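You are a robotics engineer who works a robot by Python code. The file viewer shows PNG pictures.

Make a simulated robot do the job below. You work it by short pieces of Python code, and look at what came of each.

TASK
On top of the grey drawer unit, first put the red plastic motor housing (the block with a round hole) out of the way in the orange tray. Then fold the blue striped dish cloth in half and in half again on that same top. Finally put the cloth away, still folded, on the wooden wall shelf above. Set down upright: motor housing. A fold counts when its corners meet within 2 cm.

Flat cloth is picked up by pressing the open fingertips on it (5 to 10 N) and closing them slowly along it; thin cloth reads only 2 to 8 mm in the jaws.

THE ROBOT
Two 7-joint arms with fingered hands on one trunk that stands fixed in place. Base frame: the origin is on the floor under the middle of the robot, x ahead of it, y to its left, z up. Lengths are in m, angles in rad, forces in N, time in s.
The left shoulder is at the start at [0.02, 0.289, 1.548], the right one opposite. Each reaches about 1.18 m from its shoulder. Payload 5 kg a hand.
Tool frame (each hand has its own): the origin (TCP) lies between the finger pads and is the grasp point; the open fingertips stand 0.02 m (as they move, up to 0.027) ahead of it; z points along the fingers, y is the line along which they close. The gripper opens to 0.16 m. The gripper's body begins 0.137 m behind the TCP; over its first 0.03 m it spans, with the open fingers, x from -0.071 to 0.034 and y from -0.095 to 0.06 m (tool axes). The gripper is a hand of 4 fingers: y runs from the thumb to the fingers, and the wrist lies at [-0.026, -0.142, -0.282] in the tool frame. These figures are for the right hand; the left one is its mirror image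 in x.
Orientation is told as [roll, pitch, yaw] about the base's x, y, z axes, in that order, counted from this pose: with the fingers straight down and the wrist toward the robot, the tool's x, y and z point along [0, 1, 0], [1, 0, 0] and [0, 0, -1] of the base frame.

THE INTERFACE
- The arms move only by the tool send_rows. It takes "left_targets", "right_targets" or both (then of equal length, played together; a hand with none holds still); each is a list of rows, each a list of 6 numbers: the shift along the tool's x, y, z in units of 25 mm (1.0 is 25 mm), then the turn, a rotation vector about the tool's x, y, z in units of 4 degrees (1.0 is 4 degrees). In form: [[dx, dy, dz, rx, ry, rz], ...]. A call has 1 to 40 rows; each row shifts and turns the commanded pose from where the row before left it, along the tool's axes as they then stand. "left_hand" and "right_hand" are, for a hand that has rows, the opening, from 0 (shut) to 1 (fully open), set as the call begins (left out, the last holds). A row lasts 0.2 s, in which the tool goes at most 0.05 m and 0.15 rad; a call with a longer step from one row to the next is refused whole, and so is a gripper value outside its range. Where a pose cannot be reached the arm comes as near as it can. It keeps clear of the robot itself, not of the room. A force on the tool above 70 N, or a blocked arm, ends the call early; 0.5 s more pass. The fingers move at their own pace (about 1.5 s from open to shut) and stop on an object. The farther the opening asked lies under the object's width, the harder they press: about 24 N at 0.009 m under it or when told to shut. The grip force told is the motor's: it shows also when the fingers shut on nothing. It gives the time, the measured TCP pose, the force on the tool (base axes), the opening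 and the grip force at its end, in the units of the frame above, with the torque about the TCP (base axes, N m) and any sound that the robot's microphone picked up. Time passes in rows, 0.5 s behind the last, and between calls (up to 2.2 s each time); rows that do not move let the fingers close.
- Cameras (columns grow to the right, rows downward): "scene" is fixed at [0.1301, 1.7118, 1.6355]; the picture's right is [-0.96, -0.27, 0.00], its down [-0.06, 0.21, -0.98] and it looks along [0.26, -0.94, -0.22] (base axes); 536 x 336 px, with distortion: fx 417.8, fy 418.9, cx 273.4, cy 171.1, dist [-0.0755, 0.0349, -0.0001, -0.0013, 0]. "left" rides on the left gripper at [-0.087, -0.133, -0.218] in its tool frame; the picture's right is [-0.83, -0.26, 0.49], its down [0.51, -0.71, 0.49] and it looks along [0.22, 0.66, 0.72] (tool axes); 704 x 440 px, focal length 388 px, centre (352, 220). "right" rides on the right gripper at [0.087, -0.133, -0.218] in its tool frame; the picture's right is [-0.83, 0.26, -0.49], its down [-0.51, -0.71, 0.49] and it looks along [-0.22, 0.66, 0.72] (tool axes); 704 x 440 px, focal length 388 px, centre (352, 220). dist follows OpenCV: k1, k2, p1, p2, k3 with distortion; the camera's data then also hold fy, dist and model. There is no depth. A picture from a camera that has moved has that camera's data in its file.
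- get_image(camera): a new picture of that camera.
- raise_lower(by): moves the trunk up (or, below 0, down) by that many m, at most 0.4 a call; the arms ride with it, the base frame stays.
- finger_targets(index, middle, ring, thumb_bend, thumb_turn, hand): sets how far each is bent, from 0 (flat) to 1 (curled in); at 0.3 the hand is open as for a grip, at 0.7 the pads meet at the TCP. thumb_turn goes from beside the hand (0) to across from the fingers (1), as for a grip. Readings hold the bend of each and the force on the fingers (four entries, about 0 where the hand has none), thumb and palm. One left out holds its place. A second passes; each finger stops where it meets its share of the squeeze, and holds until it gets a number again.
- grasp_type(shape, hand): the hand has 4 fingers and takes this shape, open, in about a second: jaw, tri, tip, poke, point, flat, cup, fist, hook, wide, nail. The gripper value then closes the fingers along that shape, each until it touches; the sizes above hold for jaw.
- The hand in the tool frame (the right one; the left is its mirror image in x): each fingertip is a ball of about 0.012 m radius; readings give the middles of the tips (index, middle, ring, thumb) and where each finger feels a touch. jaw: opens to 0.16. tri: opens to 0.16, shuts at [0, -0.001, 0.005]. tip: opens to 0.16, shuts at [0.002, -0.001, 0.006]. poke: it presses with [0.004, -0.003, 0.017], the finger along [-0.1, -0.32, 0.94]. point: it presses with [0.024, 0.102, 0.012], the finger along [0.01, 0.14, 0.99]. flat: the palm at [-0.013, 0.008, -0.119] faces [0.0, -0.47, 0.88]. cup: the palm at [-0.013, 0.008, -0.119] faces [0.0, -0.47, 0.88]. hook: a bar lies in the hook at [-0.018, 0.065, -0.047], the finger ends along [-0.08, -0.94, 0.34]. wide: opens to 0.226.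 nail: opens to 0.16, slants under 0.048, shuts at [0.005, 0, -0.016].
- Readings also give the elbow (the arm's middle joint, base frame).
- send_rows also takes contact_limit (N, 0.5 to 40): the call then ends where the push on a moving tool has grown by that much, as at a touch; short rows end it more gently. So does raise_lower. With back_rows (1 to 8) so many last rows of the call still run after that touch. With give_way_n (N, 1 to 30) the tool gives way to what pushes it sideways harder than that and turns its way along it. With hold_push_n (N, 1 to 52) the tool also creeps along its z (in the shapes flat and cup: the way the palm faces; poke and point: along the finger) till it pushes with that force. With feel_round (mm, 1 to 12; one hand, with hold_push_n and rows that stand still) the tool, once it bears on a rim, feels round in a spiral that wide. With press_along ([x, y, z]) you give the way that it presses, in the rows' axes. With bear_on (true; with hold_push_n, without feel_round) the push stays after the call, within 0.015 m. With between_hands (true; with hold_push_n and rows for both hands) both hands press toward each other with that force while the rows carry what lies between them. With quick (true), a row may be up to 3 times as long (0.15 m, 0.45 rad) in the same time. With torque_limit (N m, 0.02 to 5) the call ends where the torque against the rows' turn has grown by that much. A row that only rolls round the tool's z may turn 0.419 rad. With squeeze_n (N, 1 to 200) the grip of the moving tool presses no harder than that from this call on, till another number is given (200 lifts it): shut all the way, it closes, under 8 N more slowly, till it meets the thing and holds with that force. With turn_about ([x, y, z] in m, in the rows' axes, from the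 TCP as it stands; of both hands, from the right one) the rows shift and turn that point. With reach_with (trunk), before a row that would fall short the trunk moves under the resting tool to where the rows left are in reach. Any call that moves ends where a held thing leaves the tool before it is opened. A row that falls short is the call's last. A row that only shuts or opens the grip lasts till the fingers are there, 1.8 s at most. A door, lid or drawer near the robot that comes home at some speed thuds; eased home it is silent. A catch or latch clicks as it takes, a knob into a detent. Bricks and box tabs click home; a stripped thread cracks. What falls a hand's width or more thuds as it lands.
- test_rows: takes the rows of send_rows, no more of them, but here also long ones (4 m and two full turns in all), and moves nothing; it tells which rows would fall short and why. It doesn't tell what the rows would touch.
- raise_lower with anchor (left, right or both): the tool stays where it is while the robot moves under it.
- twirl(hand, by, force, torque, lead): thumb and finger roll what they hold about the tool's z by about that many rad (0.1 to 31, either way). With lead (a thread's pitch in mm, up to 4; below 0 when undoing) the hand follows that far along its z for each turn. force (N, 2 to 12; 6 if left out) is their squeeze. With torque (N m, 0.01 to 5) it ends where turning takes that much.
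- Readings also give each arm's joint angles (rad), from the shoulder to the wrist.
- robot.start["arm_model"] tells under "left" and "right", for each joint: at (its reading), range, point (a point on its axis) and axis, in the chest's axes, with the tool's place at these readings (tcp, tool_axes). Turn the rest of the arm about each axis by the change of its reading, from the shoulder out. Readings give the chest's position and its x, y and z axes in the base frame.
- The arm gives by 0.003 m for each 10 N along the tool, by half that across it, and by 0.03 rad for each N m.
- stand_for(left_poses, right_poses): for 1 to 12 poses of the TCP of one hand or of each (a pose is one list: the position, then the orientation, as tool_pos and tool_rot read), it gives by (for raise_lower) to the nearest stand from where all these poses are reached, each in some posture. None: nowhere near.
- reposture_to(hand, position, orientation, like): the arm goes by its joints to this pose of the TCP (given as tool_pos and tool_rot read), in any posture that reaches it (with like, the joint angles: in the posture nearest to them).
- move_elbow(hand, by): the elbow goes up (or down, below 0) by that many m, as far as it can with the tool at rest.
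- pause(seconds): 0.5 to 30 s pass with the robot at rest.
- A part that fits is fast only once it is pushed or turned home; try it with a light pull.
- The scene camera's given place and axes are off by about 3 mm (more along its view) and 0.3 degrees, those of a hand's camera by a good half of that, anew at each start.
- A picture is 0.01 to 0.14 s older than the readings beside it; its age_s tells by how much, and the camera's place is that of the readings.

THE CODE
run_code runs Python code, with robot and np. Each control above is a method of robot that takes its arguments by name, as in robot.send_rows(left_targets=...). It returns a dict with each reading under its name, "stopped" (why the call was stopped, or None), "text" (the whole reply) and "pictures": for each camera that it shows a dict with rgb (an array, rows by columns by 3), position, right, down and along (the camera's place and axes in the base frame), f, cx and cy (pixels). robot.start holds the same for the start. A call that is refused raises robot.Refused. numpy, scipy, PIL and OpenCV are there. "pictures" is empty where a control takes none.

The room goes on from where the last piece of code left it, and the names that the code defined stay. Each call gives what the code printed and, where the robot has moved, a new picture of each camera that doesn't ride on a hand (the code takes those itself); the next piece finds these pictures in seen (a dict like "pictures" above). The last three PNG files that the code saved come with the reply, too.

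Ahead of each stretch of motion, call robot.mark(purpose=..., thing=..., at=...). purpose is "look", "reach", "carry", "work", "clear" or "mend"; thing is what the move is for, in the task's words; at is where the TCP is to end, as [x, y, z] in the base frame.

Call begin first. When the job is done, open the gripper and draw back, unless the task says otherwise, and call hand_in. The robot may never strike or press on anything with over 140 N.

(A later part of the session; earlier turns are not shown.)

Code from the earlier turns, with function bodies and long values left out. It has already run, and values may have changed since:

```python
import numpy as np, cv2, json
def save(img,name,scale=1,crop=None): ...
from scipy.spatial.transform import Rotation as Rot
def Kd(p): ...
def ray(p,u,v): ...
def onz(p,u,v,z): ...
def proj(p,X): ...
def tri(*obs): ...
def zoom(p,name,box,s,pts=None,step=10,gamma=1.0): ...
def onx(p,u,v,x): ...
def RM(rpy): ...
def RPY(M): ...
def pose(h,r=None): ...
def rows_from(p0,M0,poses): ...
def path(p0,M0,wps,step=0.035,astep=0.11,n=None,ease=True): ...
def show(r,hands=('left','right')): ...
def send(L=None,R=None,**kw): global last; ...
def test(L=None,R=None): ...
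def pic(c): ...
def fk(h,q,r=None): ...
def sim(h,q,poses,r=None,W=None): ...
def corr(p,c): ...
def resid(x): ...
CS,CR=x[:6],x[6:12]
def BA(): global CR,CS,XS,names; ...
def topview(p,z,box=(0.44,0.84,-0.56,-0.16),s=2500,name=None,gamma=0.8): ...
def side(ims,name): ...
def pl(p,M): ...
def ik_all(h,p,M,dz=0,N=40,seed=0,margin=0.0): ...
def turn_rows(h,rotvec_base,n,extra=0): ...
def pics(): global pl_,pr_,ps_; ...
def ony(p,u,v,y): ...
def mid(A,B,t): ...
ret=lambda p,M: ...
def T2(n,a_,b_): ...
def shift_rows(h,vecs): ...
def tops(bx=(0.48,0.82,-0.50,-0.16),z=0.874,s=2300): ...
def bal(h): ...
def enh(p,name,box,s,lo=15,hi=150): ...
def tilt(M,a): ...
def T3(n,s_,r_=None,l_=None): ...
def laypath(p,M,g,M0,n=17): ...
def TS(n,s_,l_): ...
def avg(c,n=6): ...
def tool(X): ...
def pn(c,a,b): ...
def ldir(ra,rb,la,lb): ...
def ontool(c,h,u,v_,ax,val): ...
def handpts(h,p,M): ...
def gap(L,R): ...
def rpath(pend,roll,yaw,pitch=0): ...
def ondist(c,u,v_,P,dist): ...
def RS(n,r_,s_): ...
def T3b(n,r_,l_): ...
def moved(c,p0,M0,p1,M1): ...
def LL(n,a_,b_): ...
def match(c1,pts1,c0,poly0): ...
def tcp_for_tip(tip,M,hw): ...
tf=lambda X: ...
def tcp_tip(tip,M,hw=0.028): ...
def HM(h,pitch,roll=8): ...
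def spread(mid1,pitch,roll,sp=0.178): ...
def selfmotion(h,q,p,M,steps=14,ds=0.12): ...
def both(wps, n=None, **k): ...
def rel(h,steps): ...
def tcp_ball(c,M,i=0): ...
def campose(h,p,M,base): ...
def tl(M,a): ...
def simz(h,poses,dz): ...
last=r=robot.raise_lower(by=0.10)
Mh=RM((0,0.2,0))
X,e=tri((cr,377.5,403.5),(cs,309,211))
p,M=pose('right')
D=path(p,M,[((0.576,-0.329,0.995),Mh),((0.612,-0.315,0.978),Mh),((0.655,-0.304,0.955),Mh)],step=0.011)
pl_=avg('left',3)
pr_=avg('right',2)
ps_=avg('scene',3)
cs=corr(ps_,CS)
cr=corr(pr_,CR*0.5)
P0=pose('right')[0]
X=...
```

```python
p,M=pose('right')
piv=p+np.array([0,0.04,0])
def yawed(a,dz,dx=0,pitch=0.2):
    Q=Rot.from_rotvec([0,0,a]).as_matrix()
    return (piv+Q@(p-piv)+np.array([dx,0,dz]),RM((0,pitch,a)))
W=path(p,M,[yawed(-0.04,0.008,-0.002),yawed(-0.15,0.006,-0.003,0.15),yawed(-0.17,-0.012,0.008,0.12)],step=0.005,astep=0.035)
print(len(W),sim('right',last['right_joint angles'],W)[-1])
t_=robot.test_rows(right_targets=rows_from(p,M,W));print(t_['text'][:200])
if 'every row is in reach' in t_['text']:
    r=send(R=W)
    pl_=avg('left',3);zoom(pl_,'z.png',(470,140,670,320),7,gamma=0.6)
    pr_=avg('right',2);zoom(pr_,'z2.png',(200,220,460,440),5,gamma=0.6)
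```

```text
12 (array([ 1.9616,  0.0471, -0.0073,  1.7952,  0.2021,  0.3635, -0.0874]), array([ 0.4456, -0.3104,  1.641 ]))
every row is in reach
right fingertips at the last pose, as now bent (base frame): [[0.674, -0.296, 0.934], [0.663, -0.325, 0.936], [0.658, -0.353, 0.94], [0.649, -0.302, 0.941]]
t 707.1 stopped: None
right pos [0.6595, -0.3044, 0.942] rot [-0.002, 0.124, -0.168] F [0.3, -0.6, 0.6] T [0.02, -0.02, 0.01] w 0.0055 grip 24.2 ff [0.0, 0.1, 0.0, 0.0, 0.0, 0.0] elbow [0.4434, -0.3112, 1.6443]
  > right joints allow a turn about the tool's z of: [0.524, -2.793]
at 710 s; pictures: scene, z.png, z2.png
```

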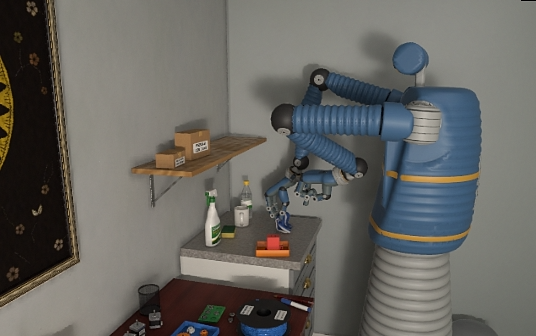

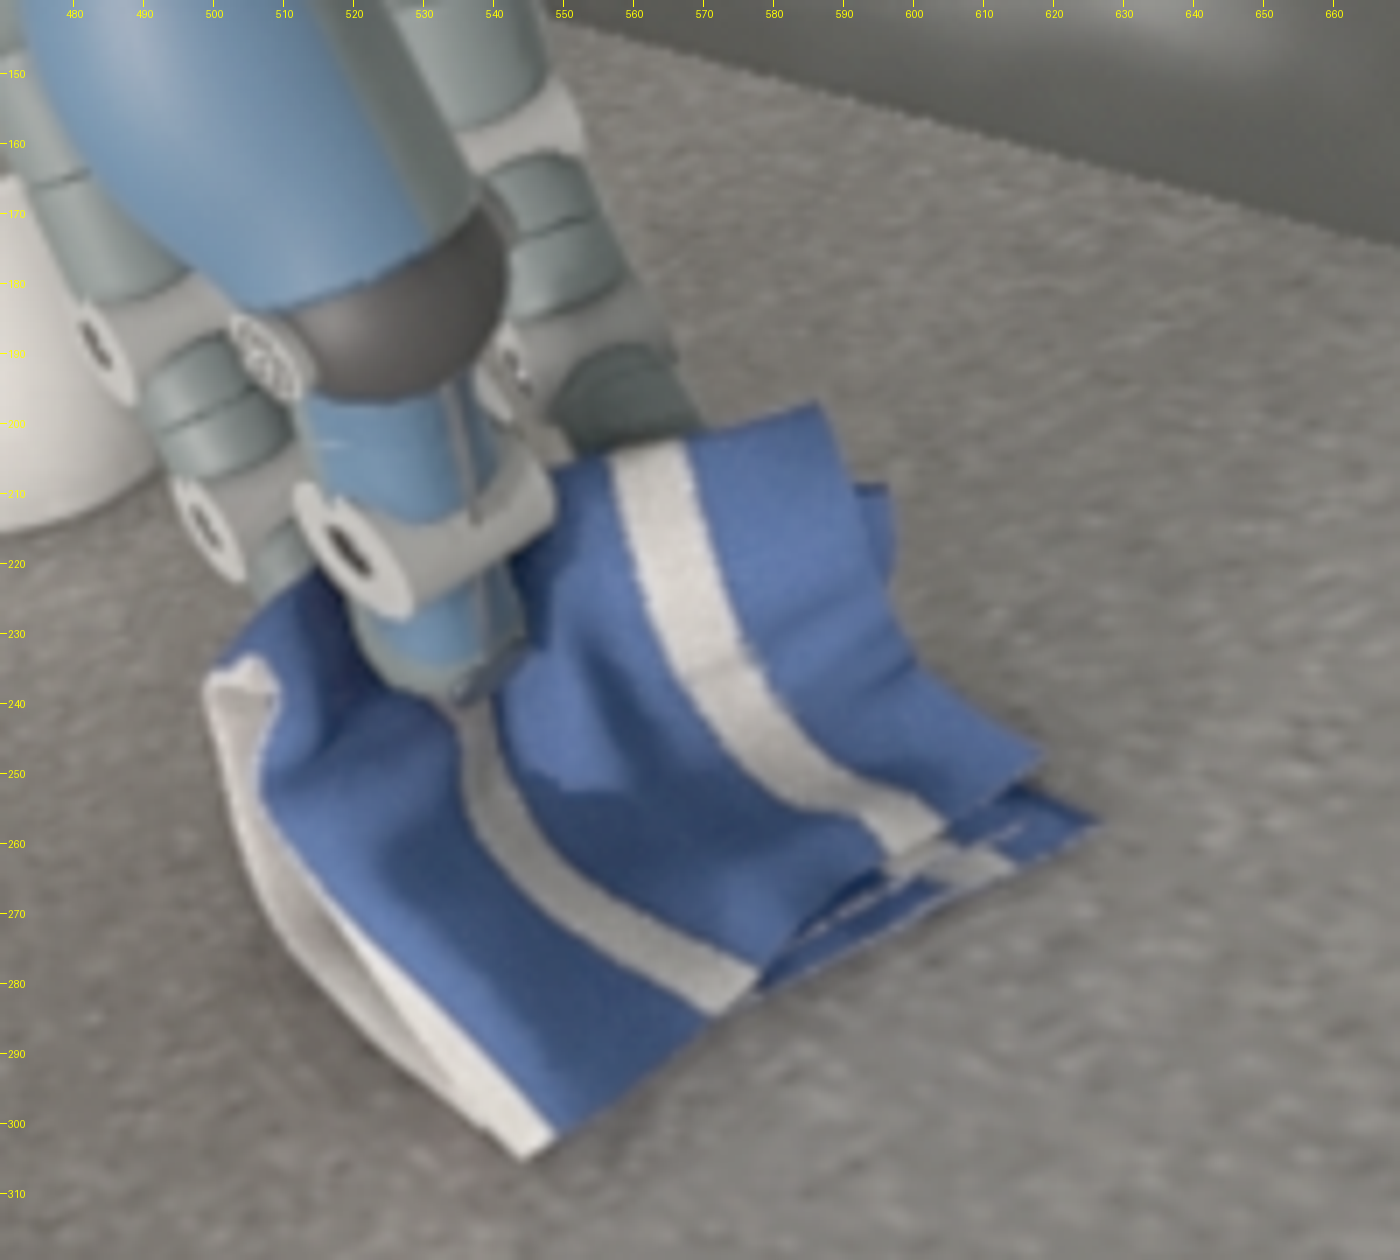

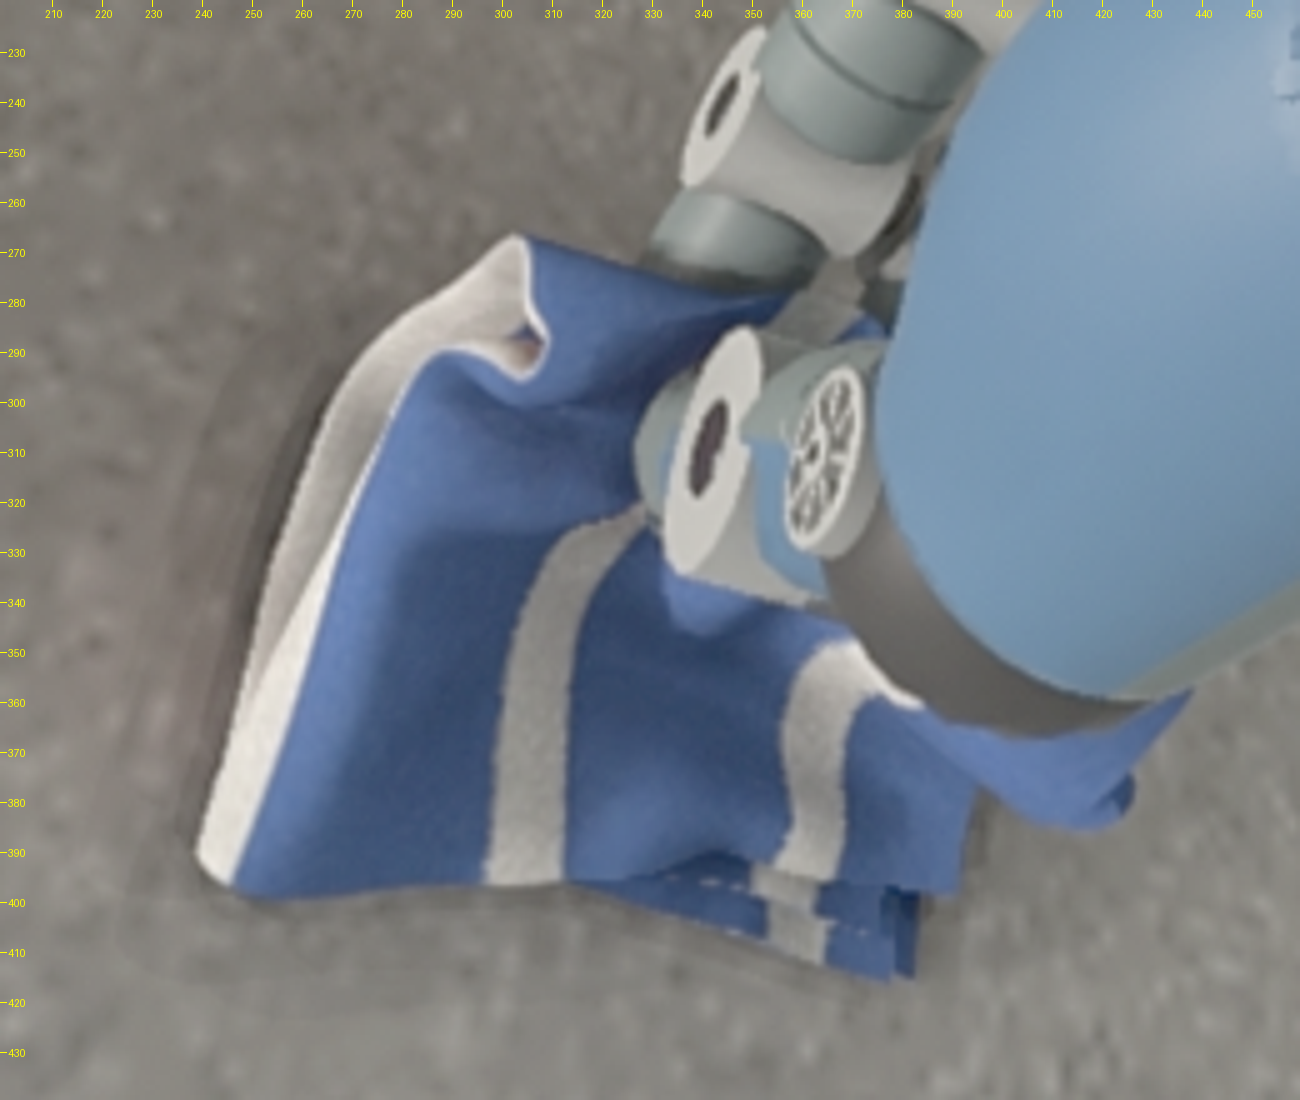

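```python
cr=corr(pr_,CR*0.5)
def gaps(C):
    ks=list(C)
    for i in range(len(ks)):
        for j in range(i+1,len(ks)):
            dd=C[ks[i]]-C[ks[j]];print(ks[i],ks[j],np.round(dd,4),'2D %.4f 3D %.4f'%(np.linalg.norm(dd[:2]),np.linalg.norm(dd)))
C={}
for n,a_,b_ in (('C1',(391,398.5),(618.7,247)),('C2',(375.5,406),(615.5,256.3)),('C3',(377.5,416),(624.5,259)),('C4',(382.5,415),(627,257))):
    C[n]=T2(n,a_,b_)
gaps(C)
T2('FL',(246,396.5),(549,302))
```

```text
C1 [ 0.6146 -0.3817  0.878 ] [0.0002, 0.0002]
C2 [ 0.6066 -0.3693  0.8755] [0.0005, 0.0005]
C3 [ 0.6004 -0.3751  0.871 ] [0.0003, 0.0003]
C4 [ 0.6021 -0.3801  0.87  ] [0.0003, 0.0003]
C1 C2 [ 0.008  -0.0123  0.0024] 2D 0.0147 3D 0.0149
C1 C3 [ 0.0142 -0.0066  0.007 ] 2D 0.0156 3D 0.0171
C1 C4 [ 0.0125 -0.0015  0.008 ] 2D 0.0126 3D 0.0149
C2 C3 [0.0062 0.0058 0.0045] 2D 0.0085 3D 0.0096
C2 C4 [0.0045 0.0108 0.0056] 2D 0.0117 3D 0.0129
C3 C4 [-0.0017  0.005   0.001 ] 2D 0.0053 3D 0.0054
FL [ 0.5916 -0.2654  0.8793] [0.0008, 0.0008]
at 710 s; pictures: none, as the robot has not moved
```

```python
p,M=pose('right')
D=path(p,M,[((0.682,-0.305,0.926),RM((0,0.12,-0.16))),((0.706,-0.306,0.912),RM((0,0.12,-0.15)))],step=0.009)
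print(len(D),sim('right',last['right_joint angles'],D)[-1])
r=send(R=D)
pl_=avg('left',3);zoom(pl_,'z.png',(450,150,630,310),7,gamma=0.6)
pr_=avg('right',2);zoom(pr_,'z2.png',(200,220,460,440),5,gamma=0.6)
ps_=avg('scene',3);cs=corr(ps_,CS);zoom(ps_,'z3.png',(235,190,305,250),16,gamma=0.7)
```

```text
9 (array([ 1.8652,  0.0454, -0.0129,  1.6071,  0.195 ,  0.2706, -0.0992]), array([ 0.457 , -0.3096,  1.5994]))
t 712.6 stopped: None
right pos [0.7043, -0.305, 0.9114] rot [0.0, 0.118, -0.158] F [0.1, 0.6, -0.9] T [-0.03, -0.02, 0.01] w 0.0055 grip 23.9 ff [0.0, 0.0, 0.0, 0.0, 0.0, 0.0] elbow [0.4575, -0.3087, 1.6097]
  > right joints allow a turn about the tool's z of: [0.349, -1.92]
at 717 s; pictures: scene, z.png, z2.png, z3.png
```

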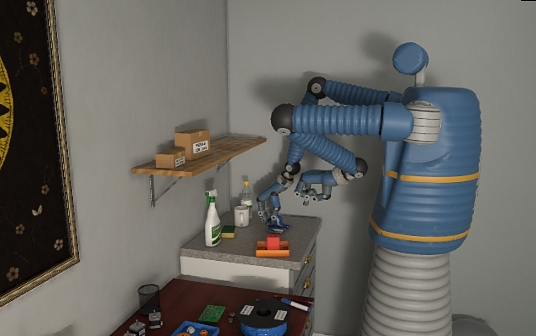

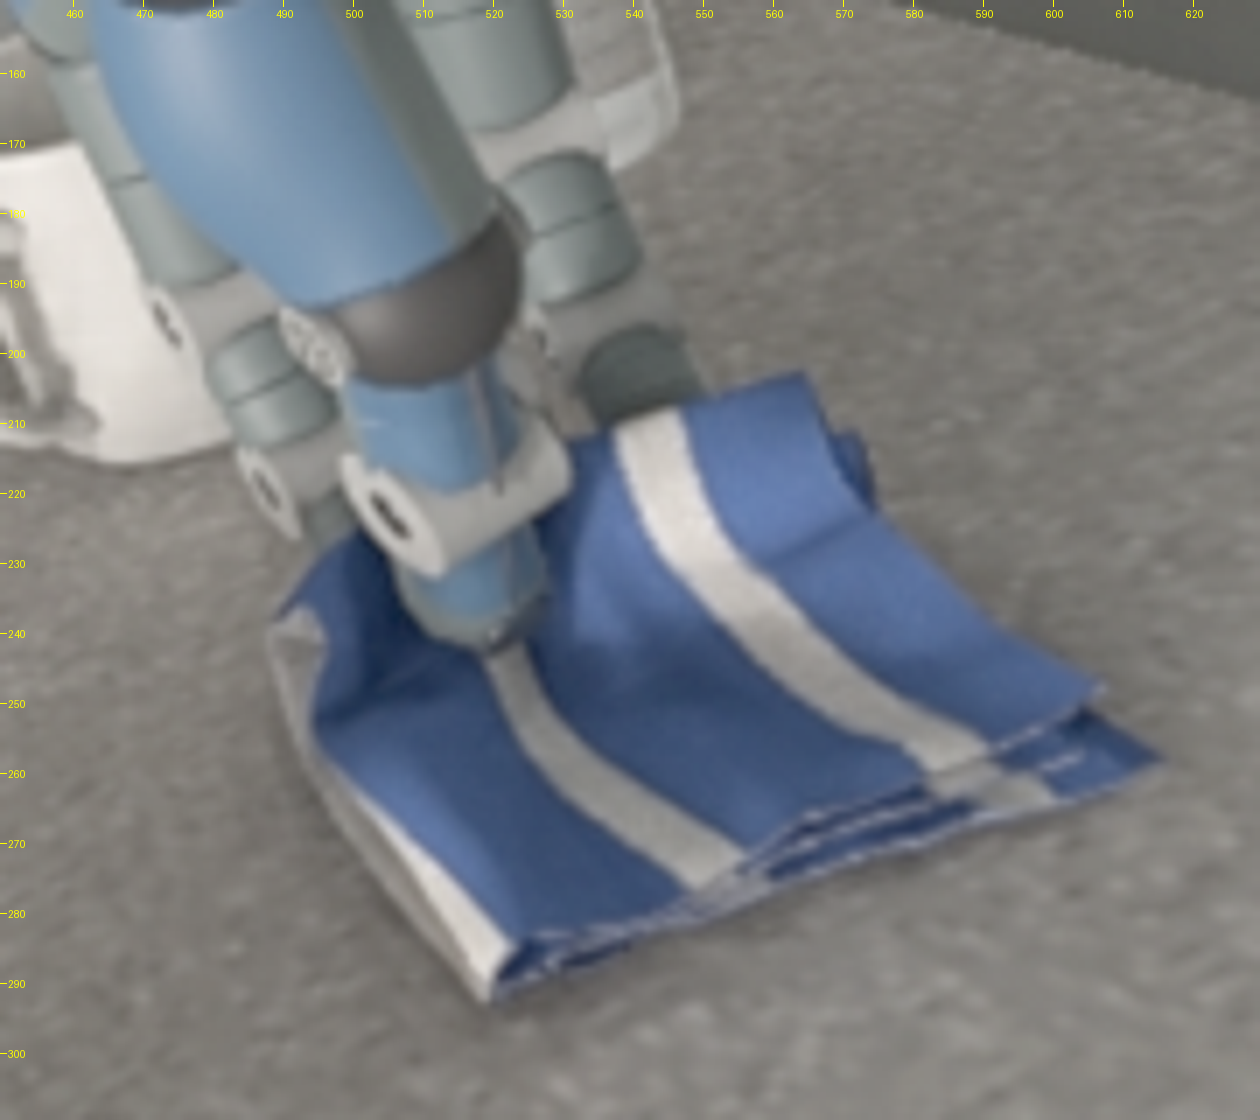

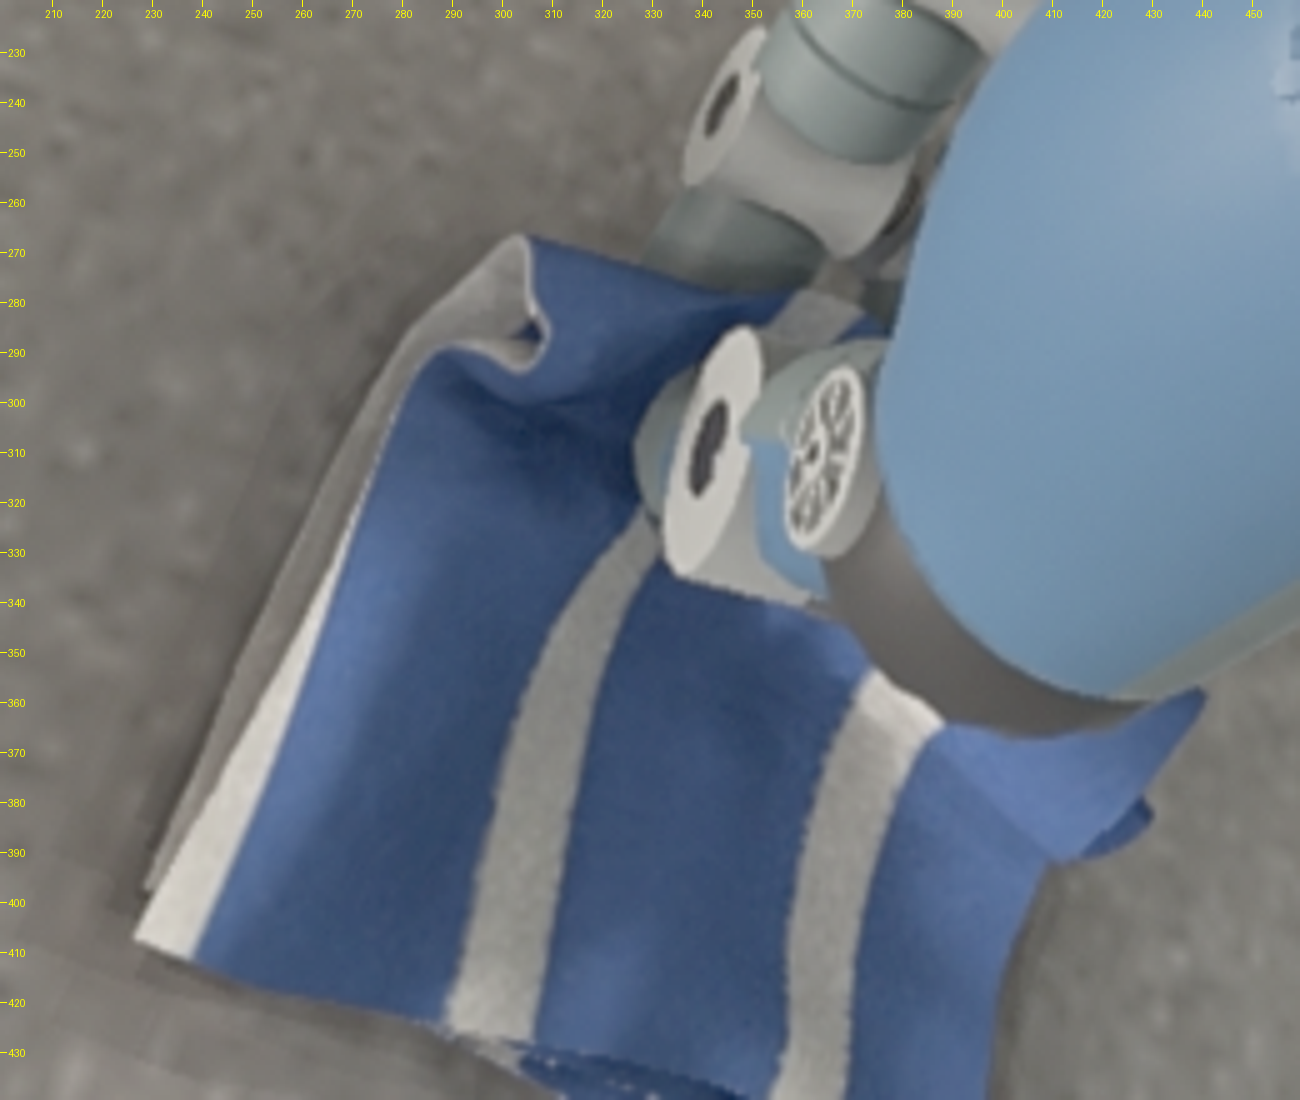

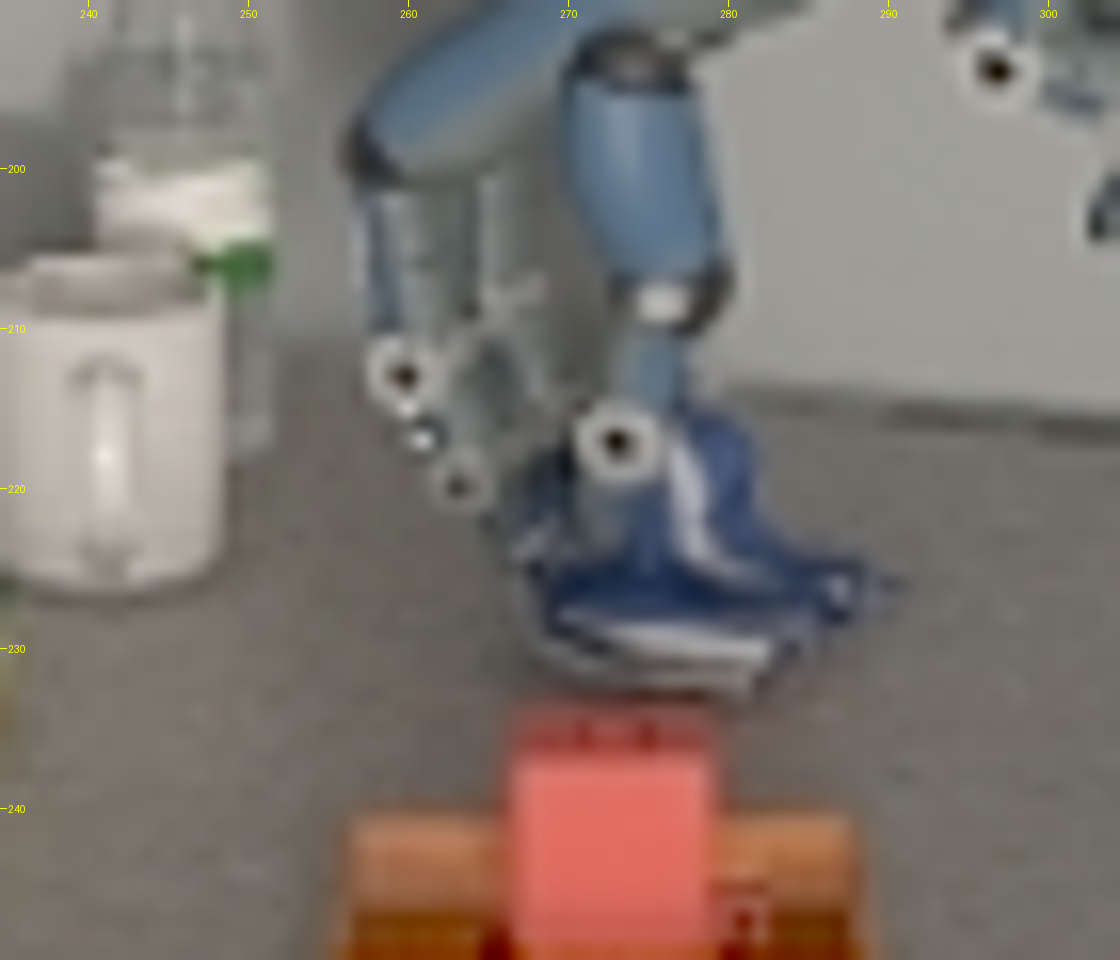

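```python
p,M=pose('right')
robot.mark(purpose='clear',thing='blue striped dish cloth',at=[0.70,-0.305,0.96])
r=send(R=[(p,M)]*4,right_hand=0.33)
pl_=avg('left',2);zoom(pl_,'z.png',(450,150,630,310),7,gamma=0.6)
pr_=avg('right',2);zoom(pr_,'z2.png',(200,200,460,440),5,gamma=0.6)
ps_=avg('scene',3);cs=corr(ps_,CS);zoom(ps_,'z3.png',(235,190,305,250),16,gamma=0.7)
```

```text
t 719.8 stopped: None
right pos [0.7046, -0.3049, 0.9115] rot [-0.001, 0.116, -0.159] F [0.3, 0.7, 0.0] T [-0.01, 0.01, 0.0] w 0.051 grip 0.1 ff [0.0, 0.0, 0.0, 0.0, 0.1, 0.0] elbow [0.4575, -0.3087, 1.6097]
  > right joints allow a turn about the tool's z of: [0.349, -1.92]
at 720 s; pictures: scene, z.png, z2.png, z3.png
```

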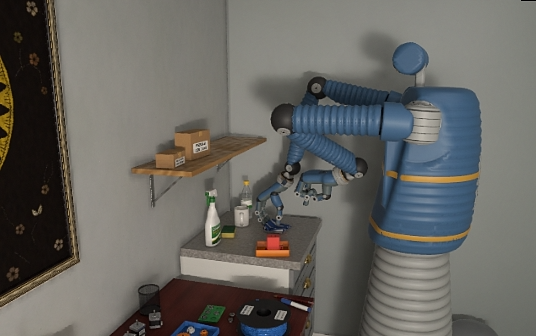

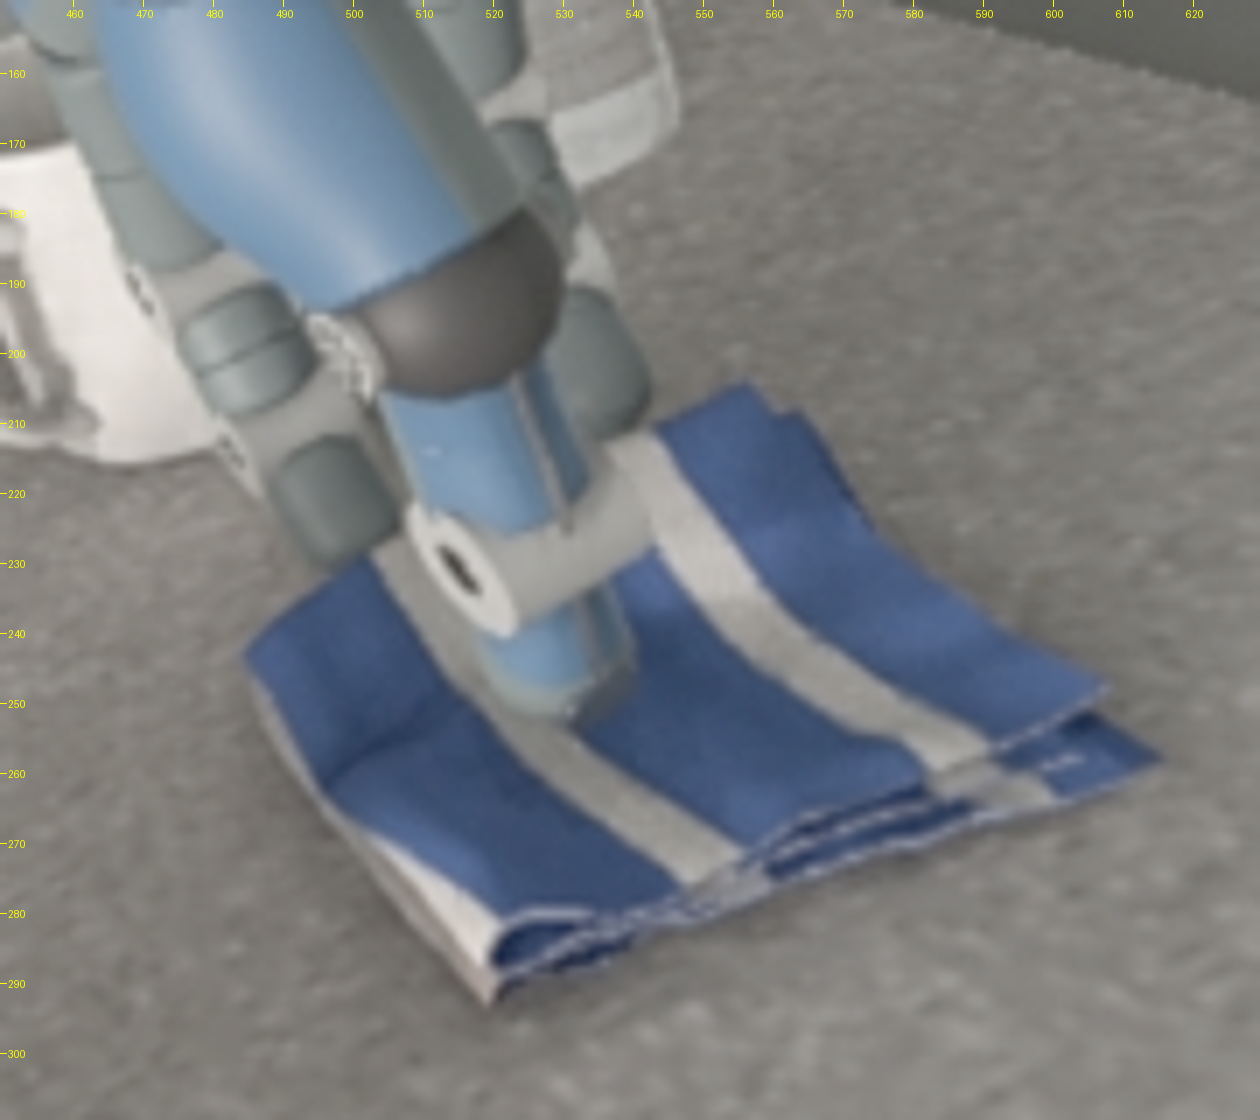

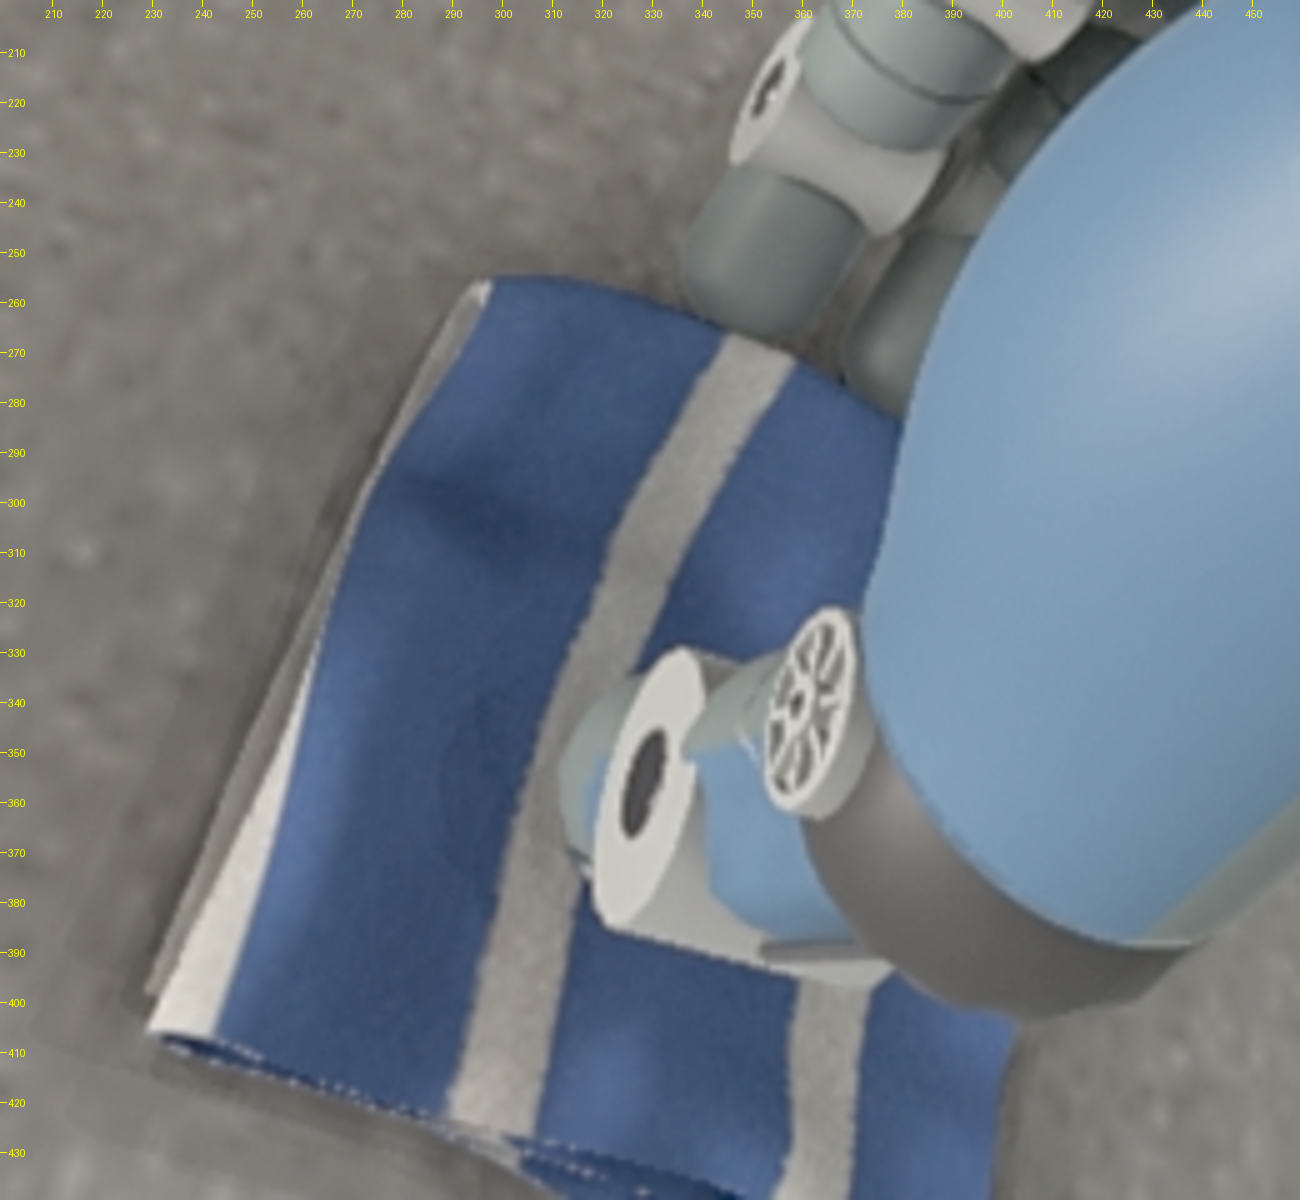

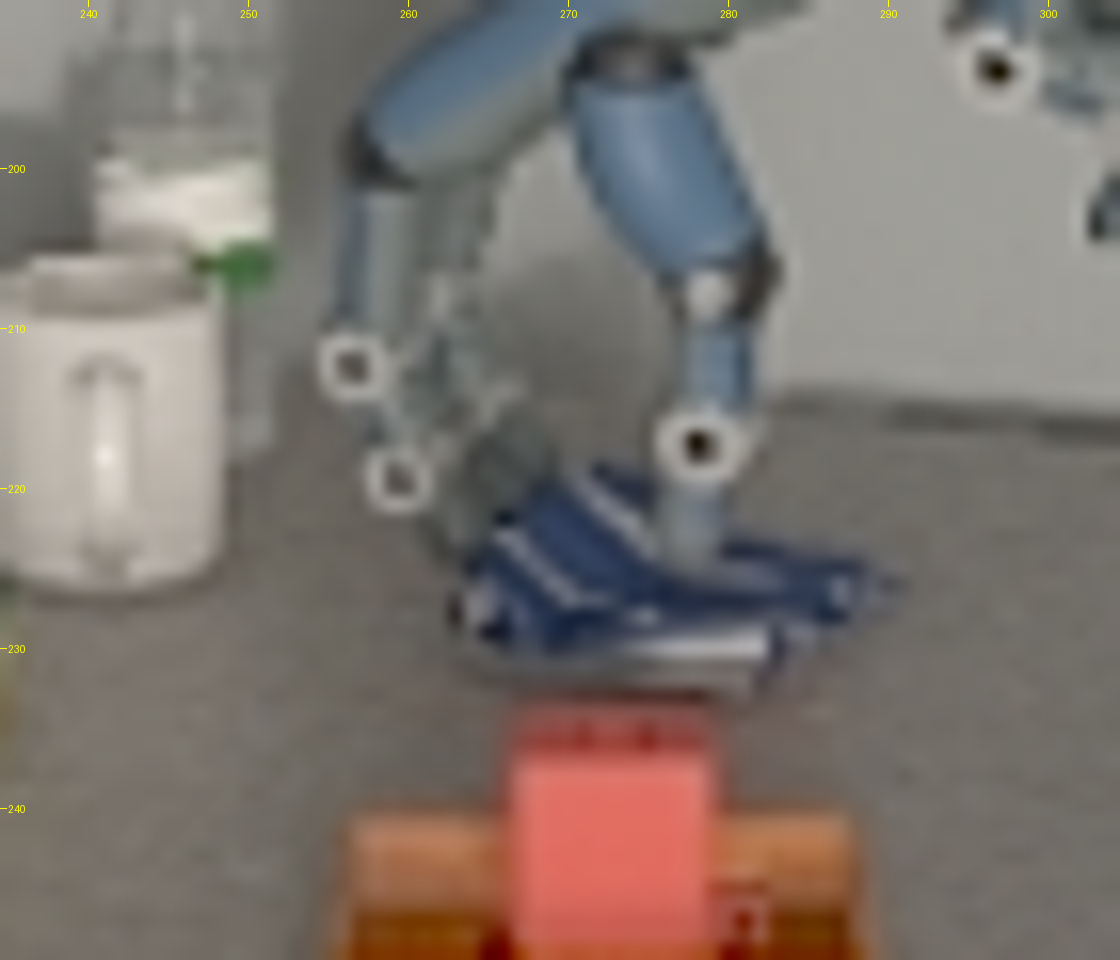

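```python
p,M=pose('right')
U=path(p,M,[((0.716,-0.306,0.922),RM((0,0.08,-0.15))),((0.715,-0.308,0.945),RM((0,0.0,-0.14))),((0.695,-0.31,0.965),RM((0,-0.08,-0.12)))],step=0.012,astep=0.05)
r=send(R=U)
pl_=avg('left',5);zoom(pl_,'z.png',(450,170,630,310),8,gamma=0.6)
pr_=avg('right',4);cr=corr(pr_,CR*0.5);zoom(pr_,'z2.png',(200,230,460,440),5,gamma=0.6)
ps_=avg('scene',3);cs=corr(ps_,CS);zoom(ps_,'z3.png',(235,190,305,250),16,gamma=0.7)
```

```text
t 722.0 stopped: None
right pos [0.6956, -0.312, 0.9644] rot [0.005, -0.079, -0.118] F [0.1, -0.3, 1.0] T [0.05, -0.02, 0.01] w 0.0512 grip 0.1 ff [0.0, 0.2, 0.0, 0.0, 0.0, 0.0] elbow [0.4408, -0.3376, 1.6448]
  > right joints allow a turn about the tool's z of: [5.934, -0.873]
at 722 s; pictures: scene, z.png, z2.png, z3.png
```

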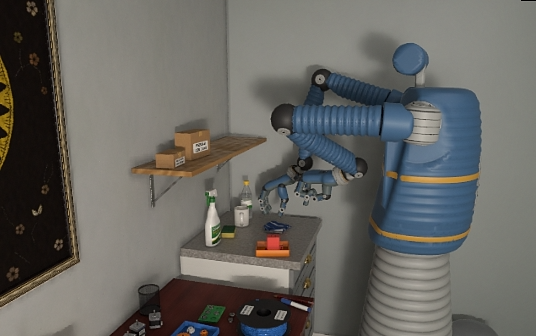

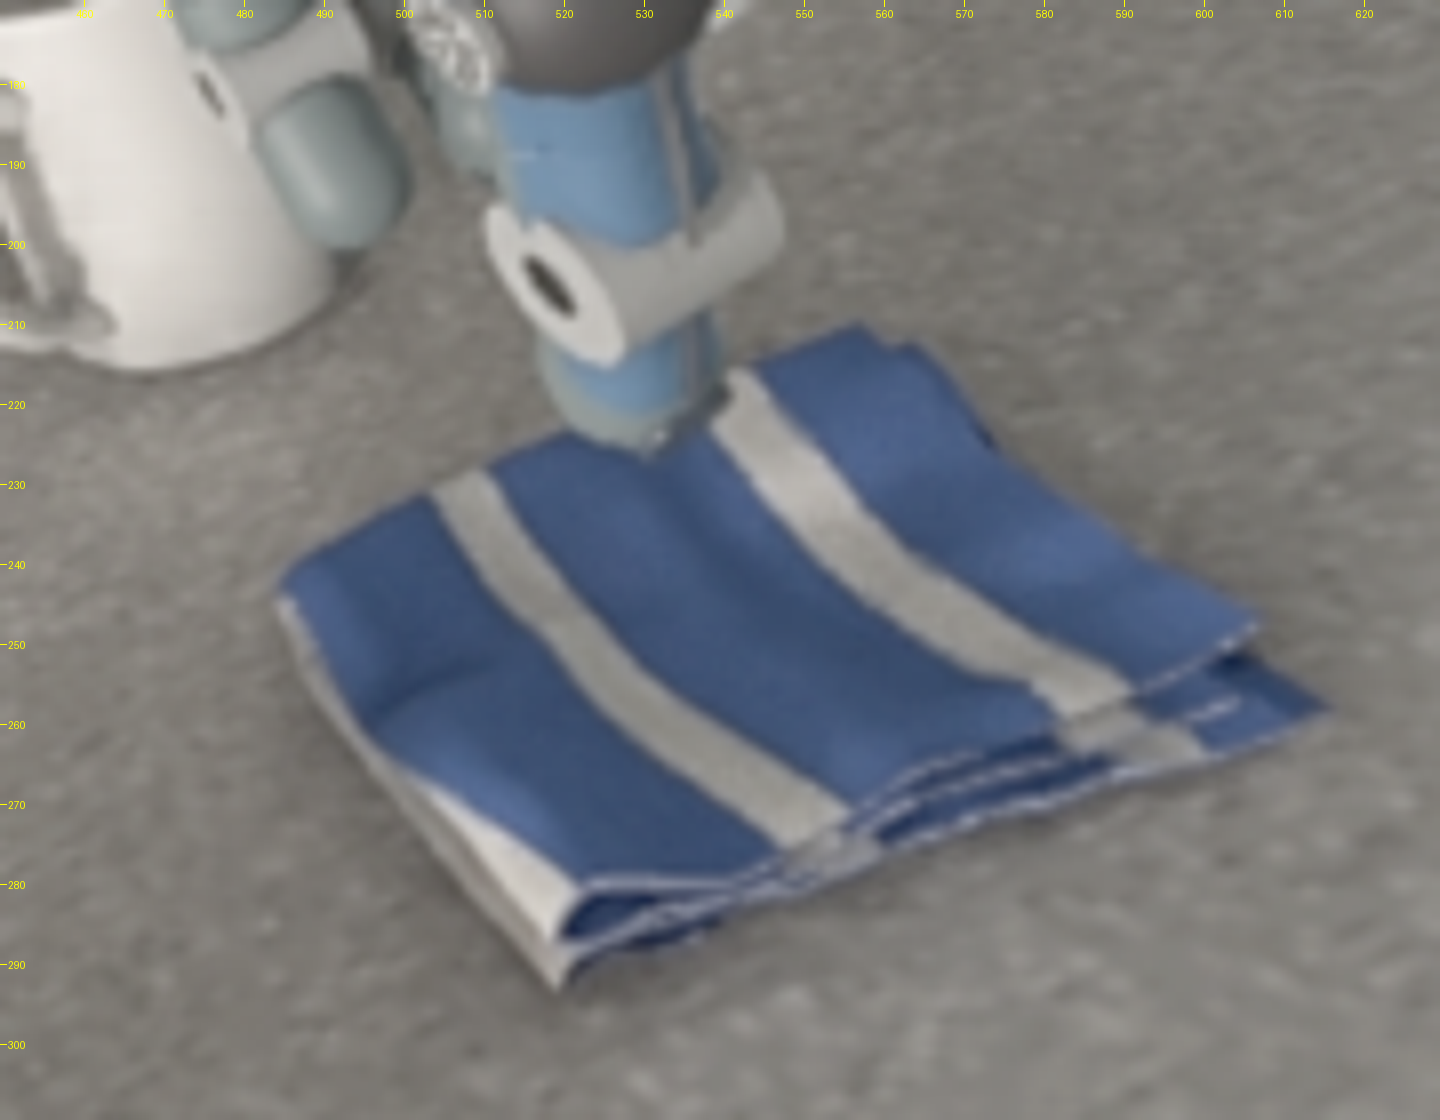

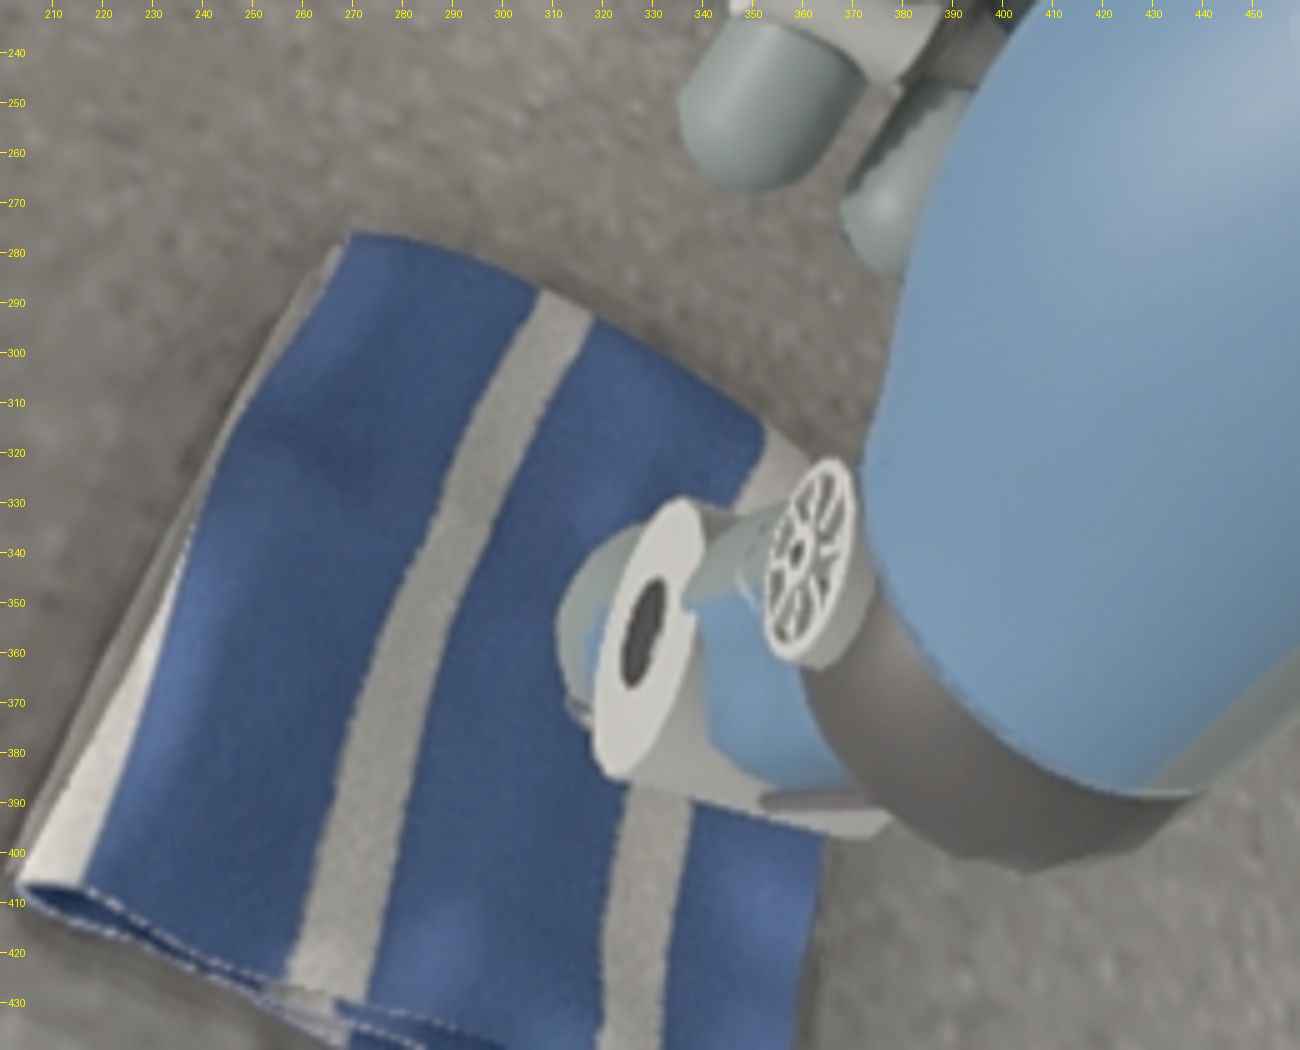

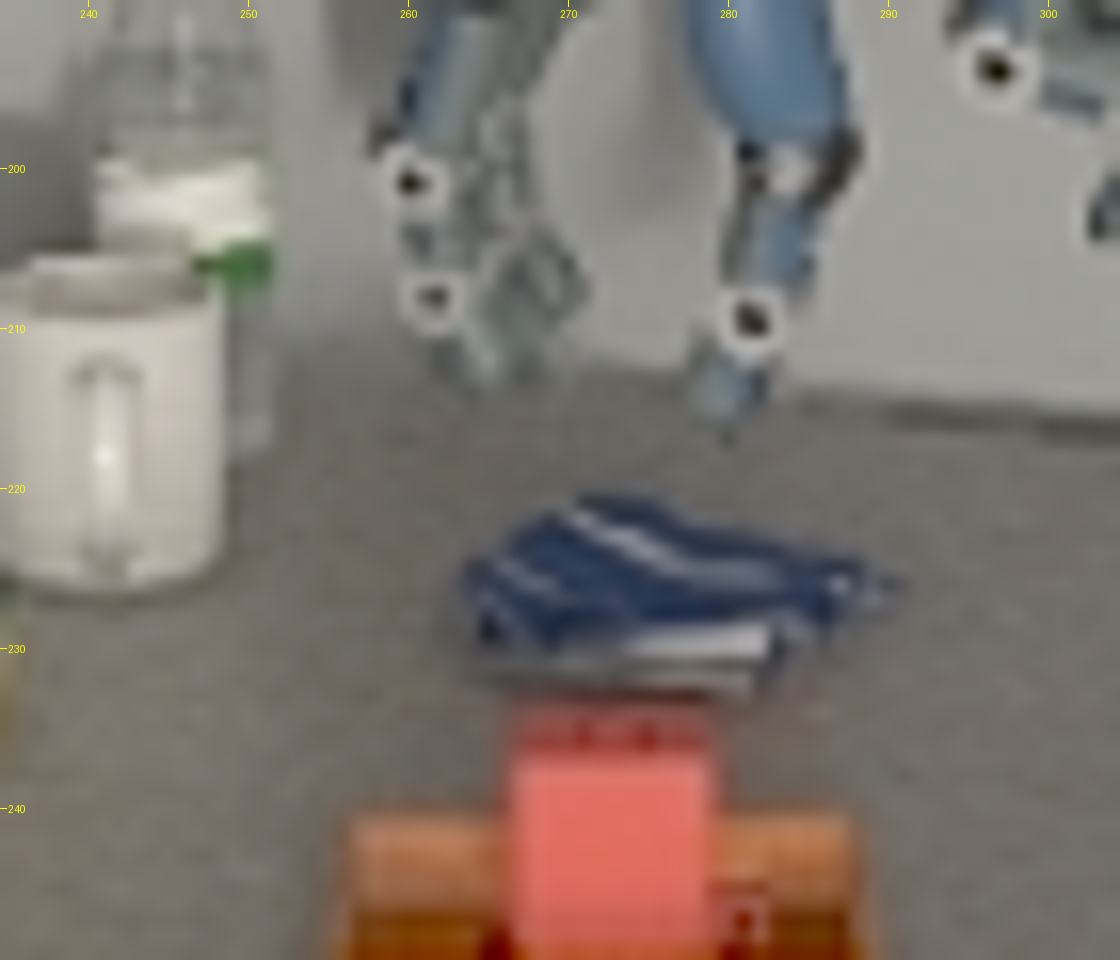

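```python
zoom(avg('left',8),'z.png',(570,230,625,275),22,gamma=0.6)
C={'C1':onz(pl_,607,247.3,0.8795),'C2':onz(pl_,604,257,0.877),'C3':onz(pl_,613,260,0.8735),'C4':onz(pl_,616,258,0.872)}
print(C);gaps(C)
T2('FL',(216,406),(522.5,279.5));T2('FR',(200.5,403.5),(519,293.5));T2('centre',(269.5,276),(484.3,242.5));T2('s2 ridge L',(307.5,287),(503,231));T2('s2 ridge R',(318.5,292.5),(510,228));T2('s1 ridge L',(352.5,314.5),(537,218))
T2('s2 end L',(256.5,425),(547,275.7))
TS('ridge right',(271,220.5),(556.5,209.7));TS('s1 ridge',(270,221.3),(541,216))
tops(bx=(0.58,0.78,-0.42,-0.22),z=0.879,s=3600)
```

```text
{'C1': array([ 0.622 , -0.3716,  0.8795]), 'C2': array([ 0.6131, -0.3586,  0.877 ]), 'C3': array([ 0.6054, -0.3636,  0.8735]), 'C4': array([ 0.6072, -0.3693,  0.872 ])}
C1 C2 [ 0.0089 -0.013   0.0025] 2D 0.0158 3D 0.0160
C1 C3 [ 0.0166 -0.008   0.006 ] 2D 0.0184 3D 0.0194
C1 C4 [ 0.0148 -0.0023  0.0075] 2D 0.0150 3D 0.0168
C2 C3 [0.0077 0.005  0.0035] 2D 0.0092 3D 0.0098
C2 C4 [0.0059 0.0107 0.005 ] 2D 0.0122 3D 0.0132
C3 C4 [-0.0018  0.0057  0.0015] 2D 0.0060 3D 0.0062
FL [ 0.627  -0.2574  0.8963] [0.0003, 0.0003]
FR [ 0.6322 -0.2501  0.8732] [0.0005, 0.0005]
centre [ 0.7331 -0.2649  0.8943] [0.0001, 0.0001]
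s2 ridge L [ 0.7393 -0.3004  0.8913] [0.0, 0.0]
s2 ridge R [ 0.7393 -0.3121  0.8898] [0.0, 0.0]
s1 ridge L [ 0.7342 -0.3525  0.8853] [0.0017, 0.0017]
s2 end L [ 0.6266 -0.2896  0.8823] [0.0005, 0.0005]
ridge right [ 0.7213 -0.3798  0.8901] [0.001, 0.001]
s1 ridge [ 0.7197 -0.3537  0.8946] [0.0014, 0.0014]
at 722 s; pictures: z.png, t.png
```

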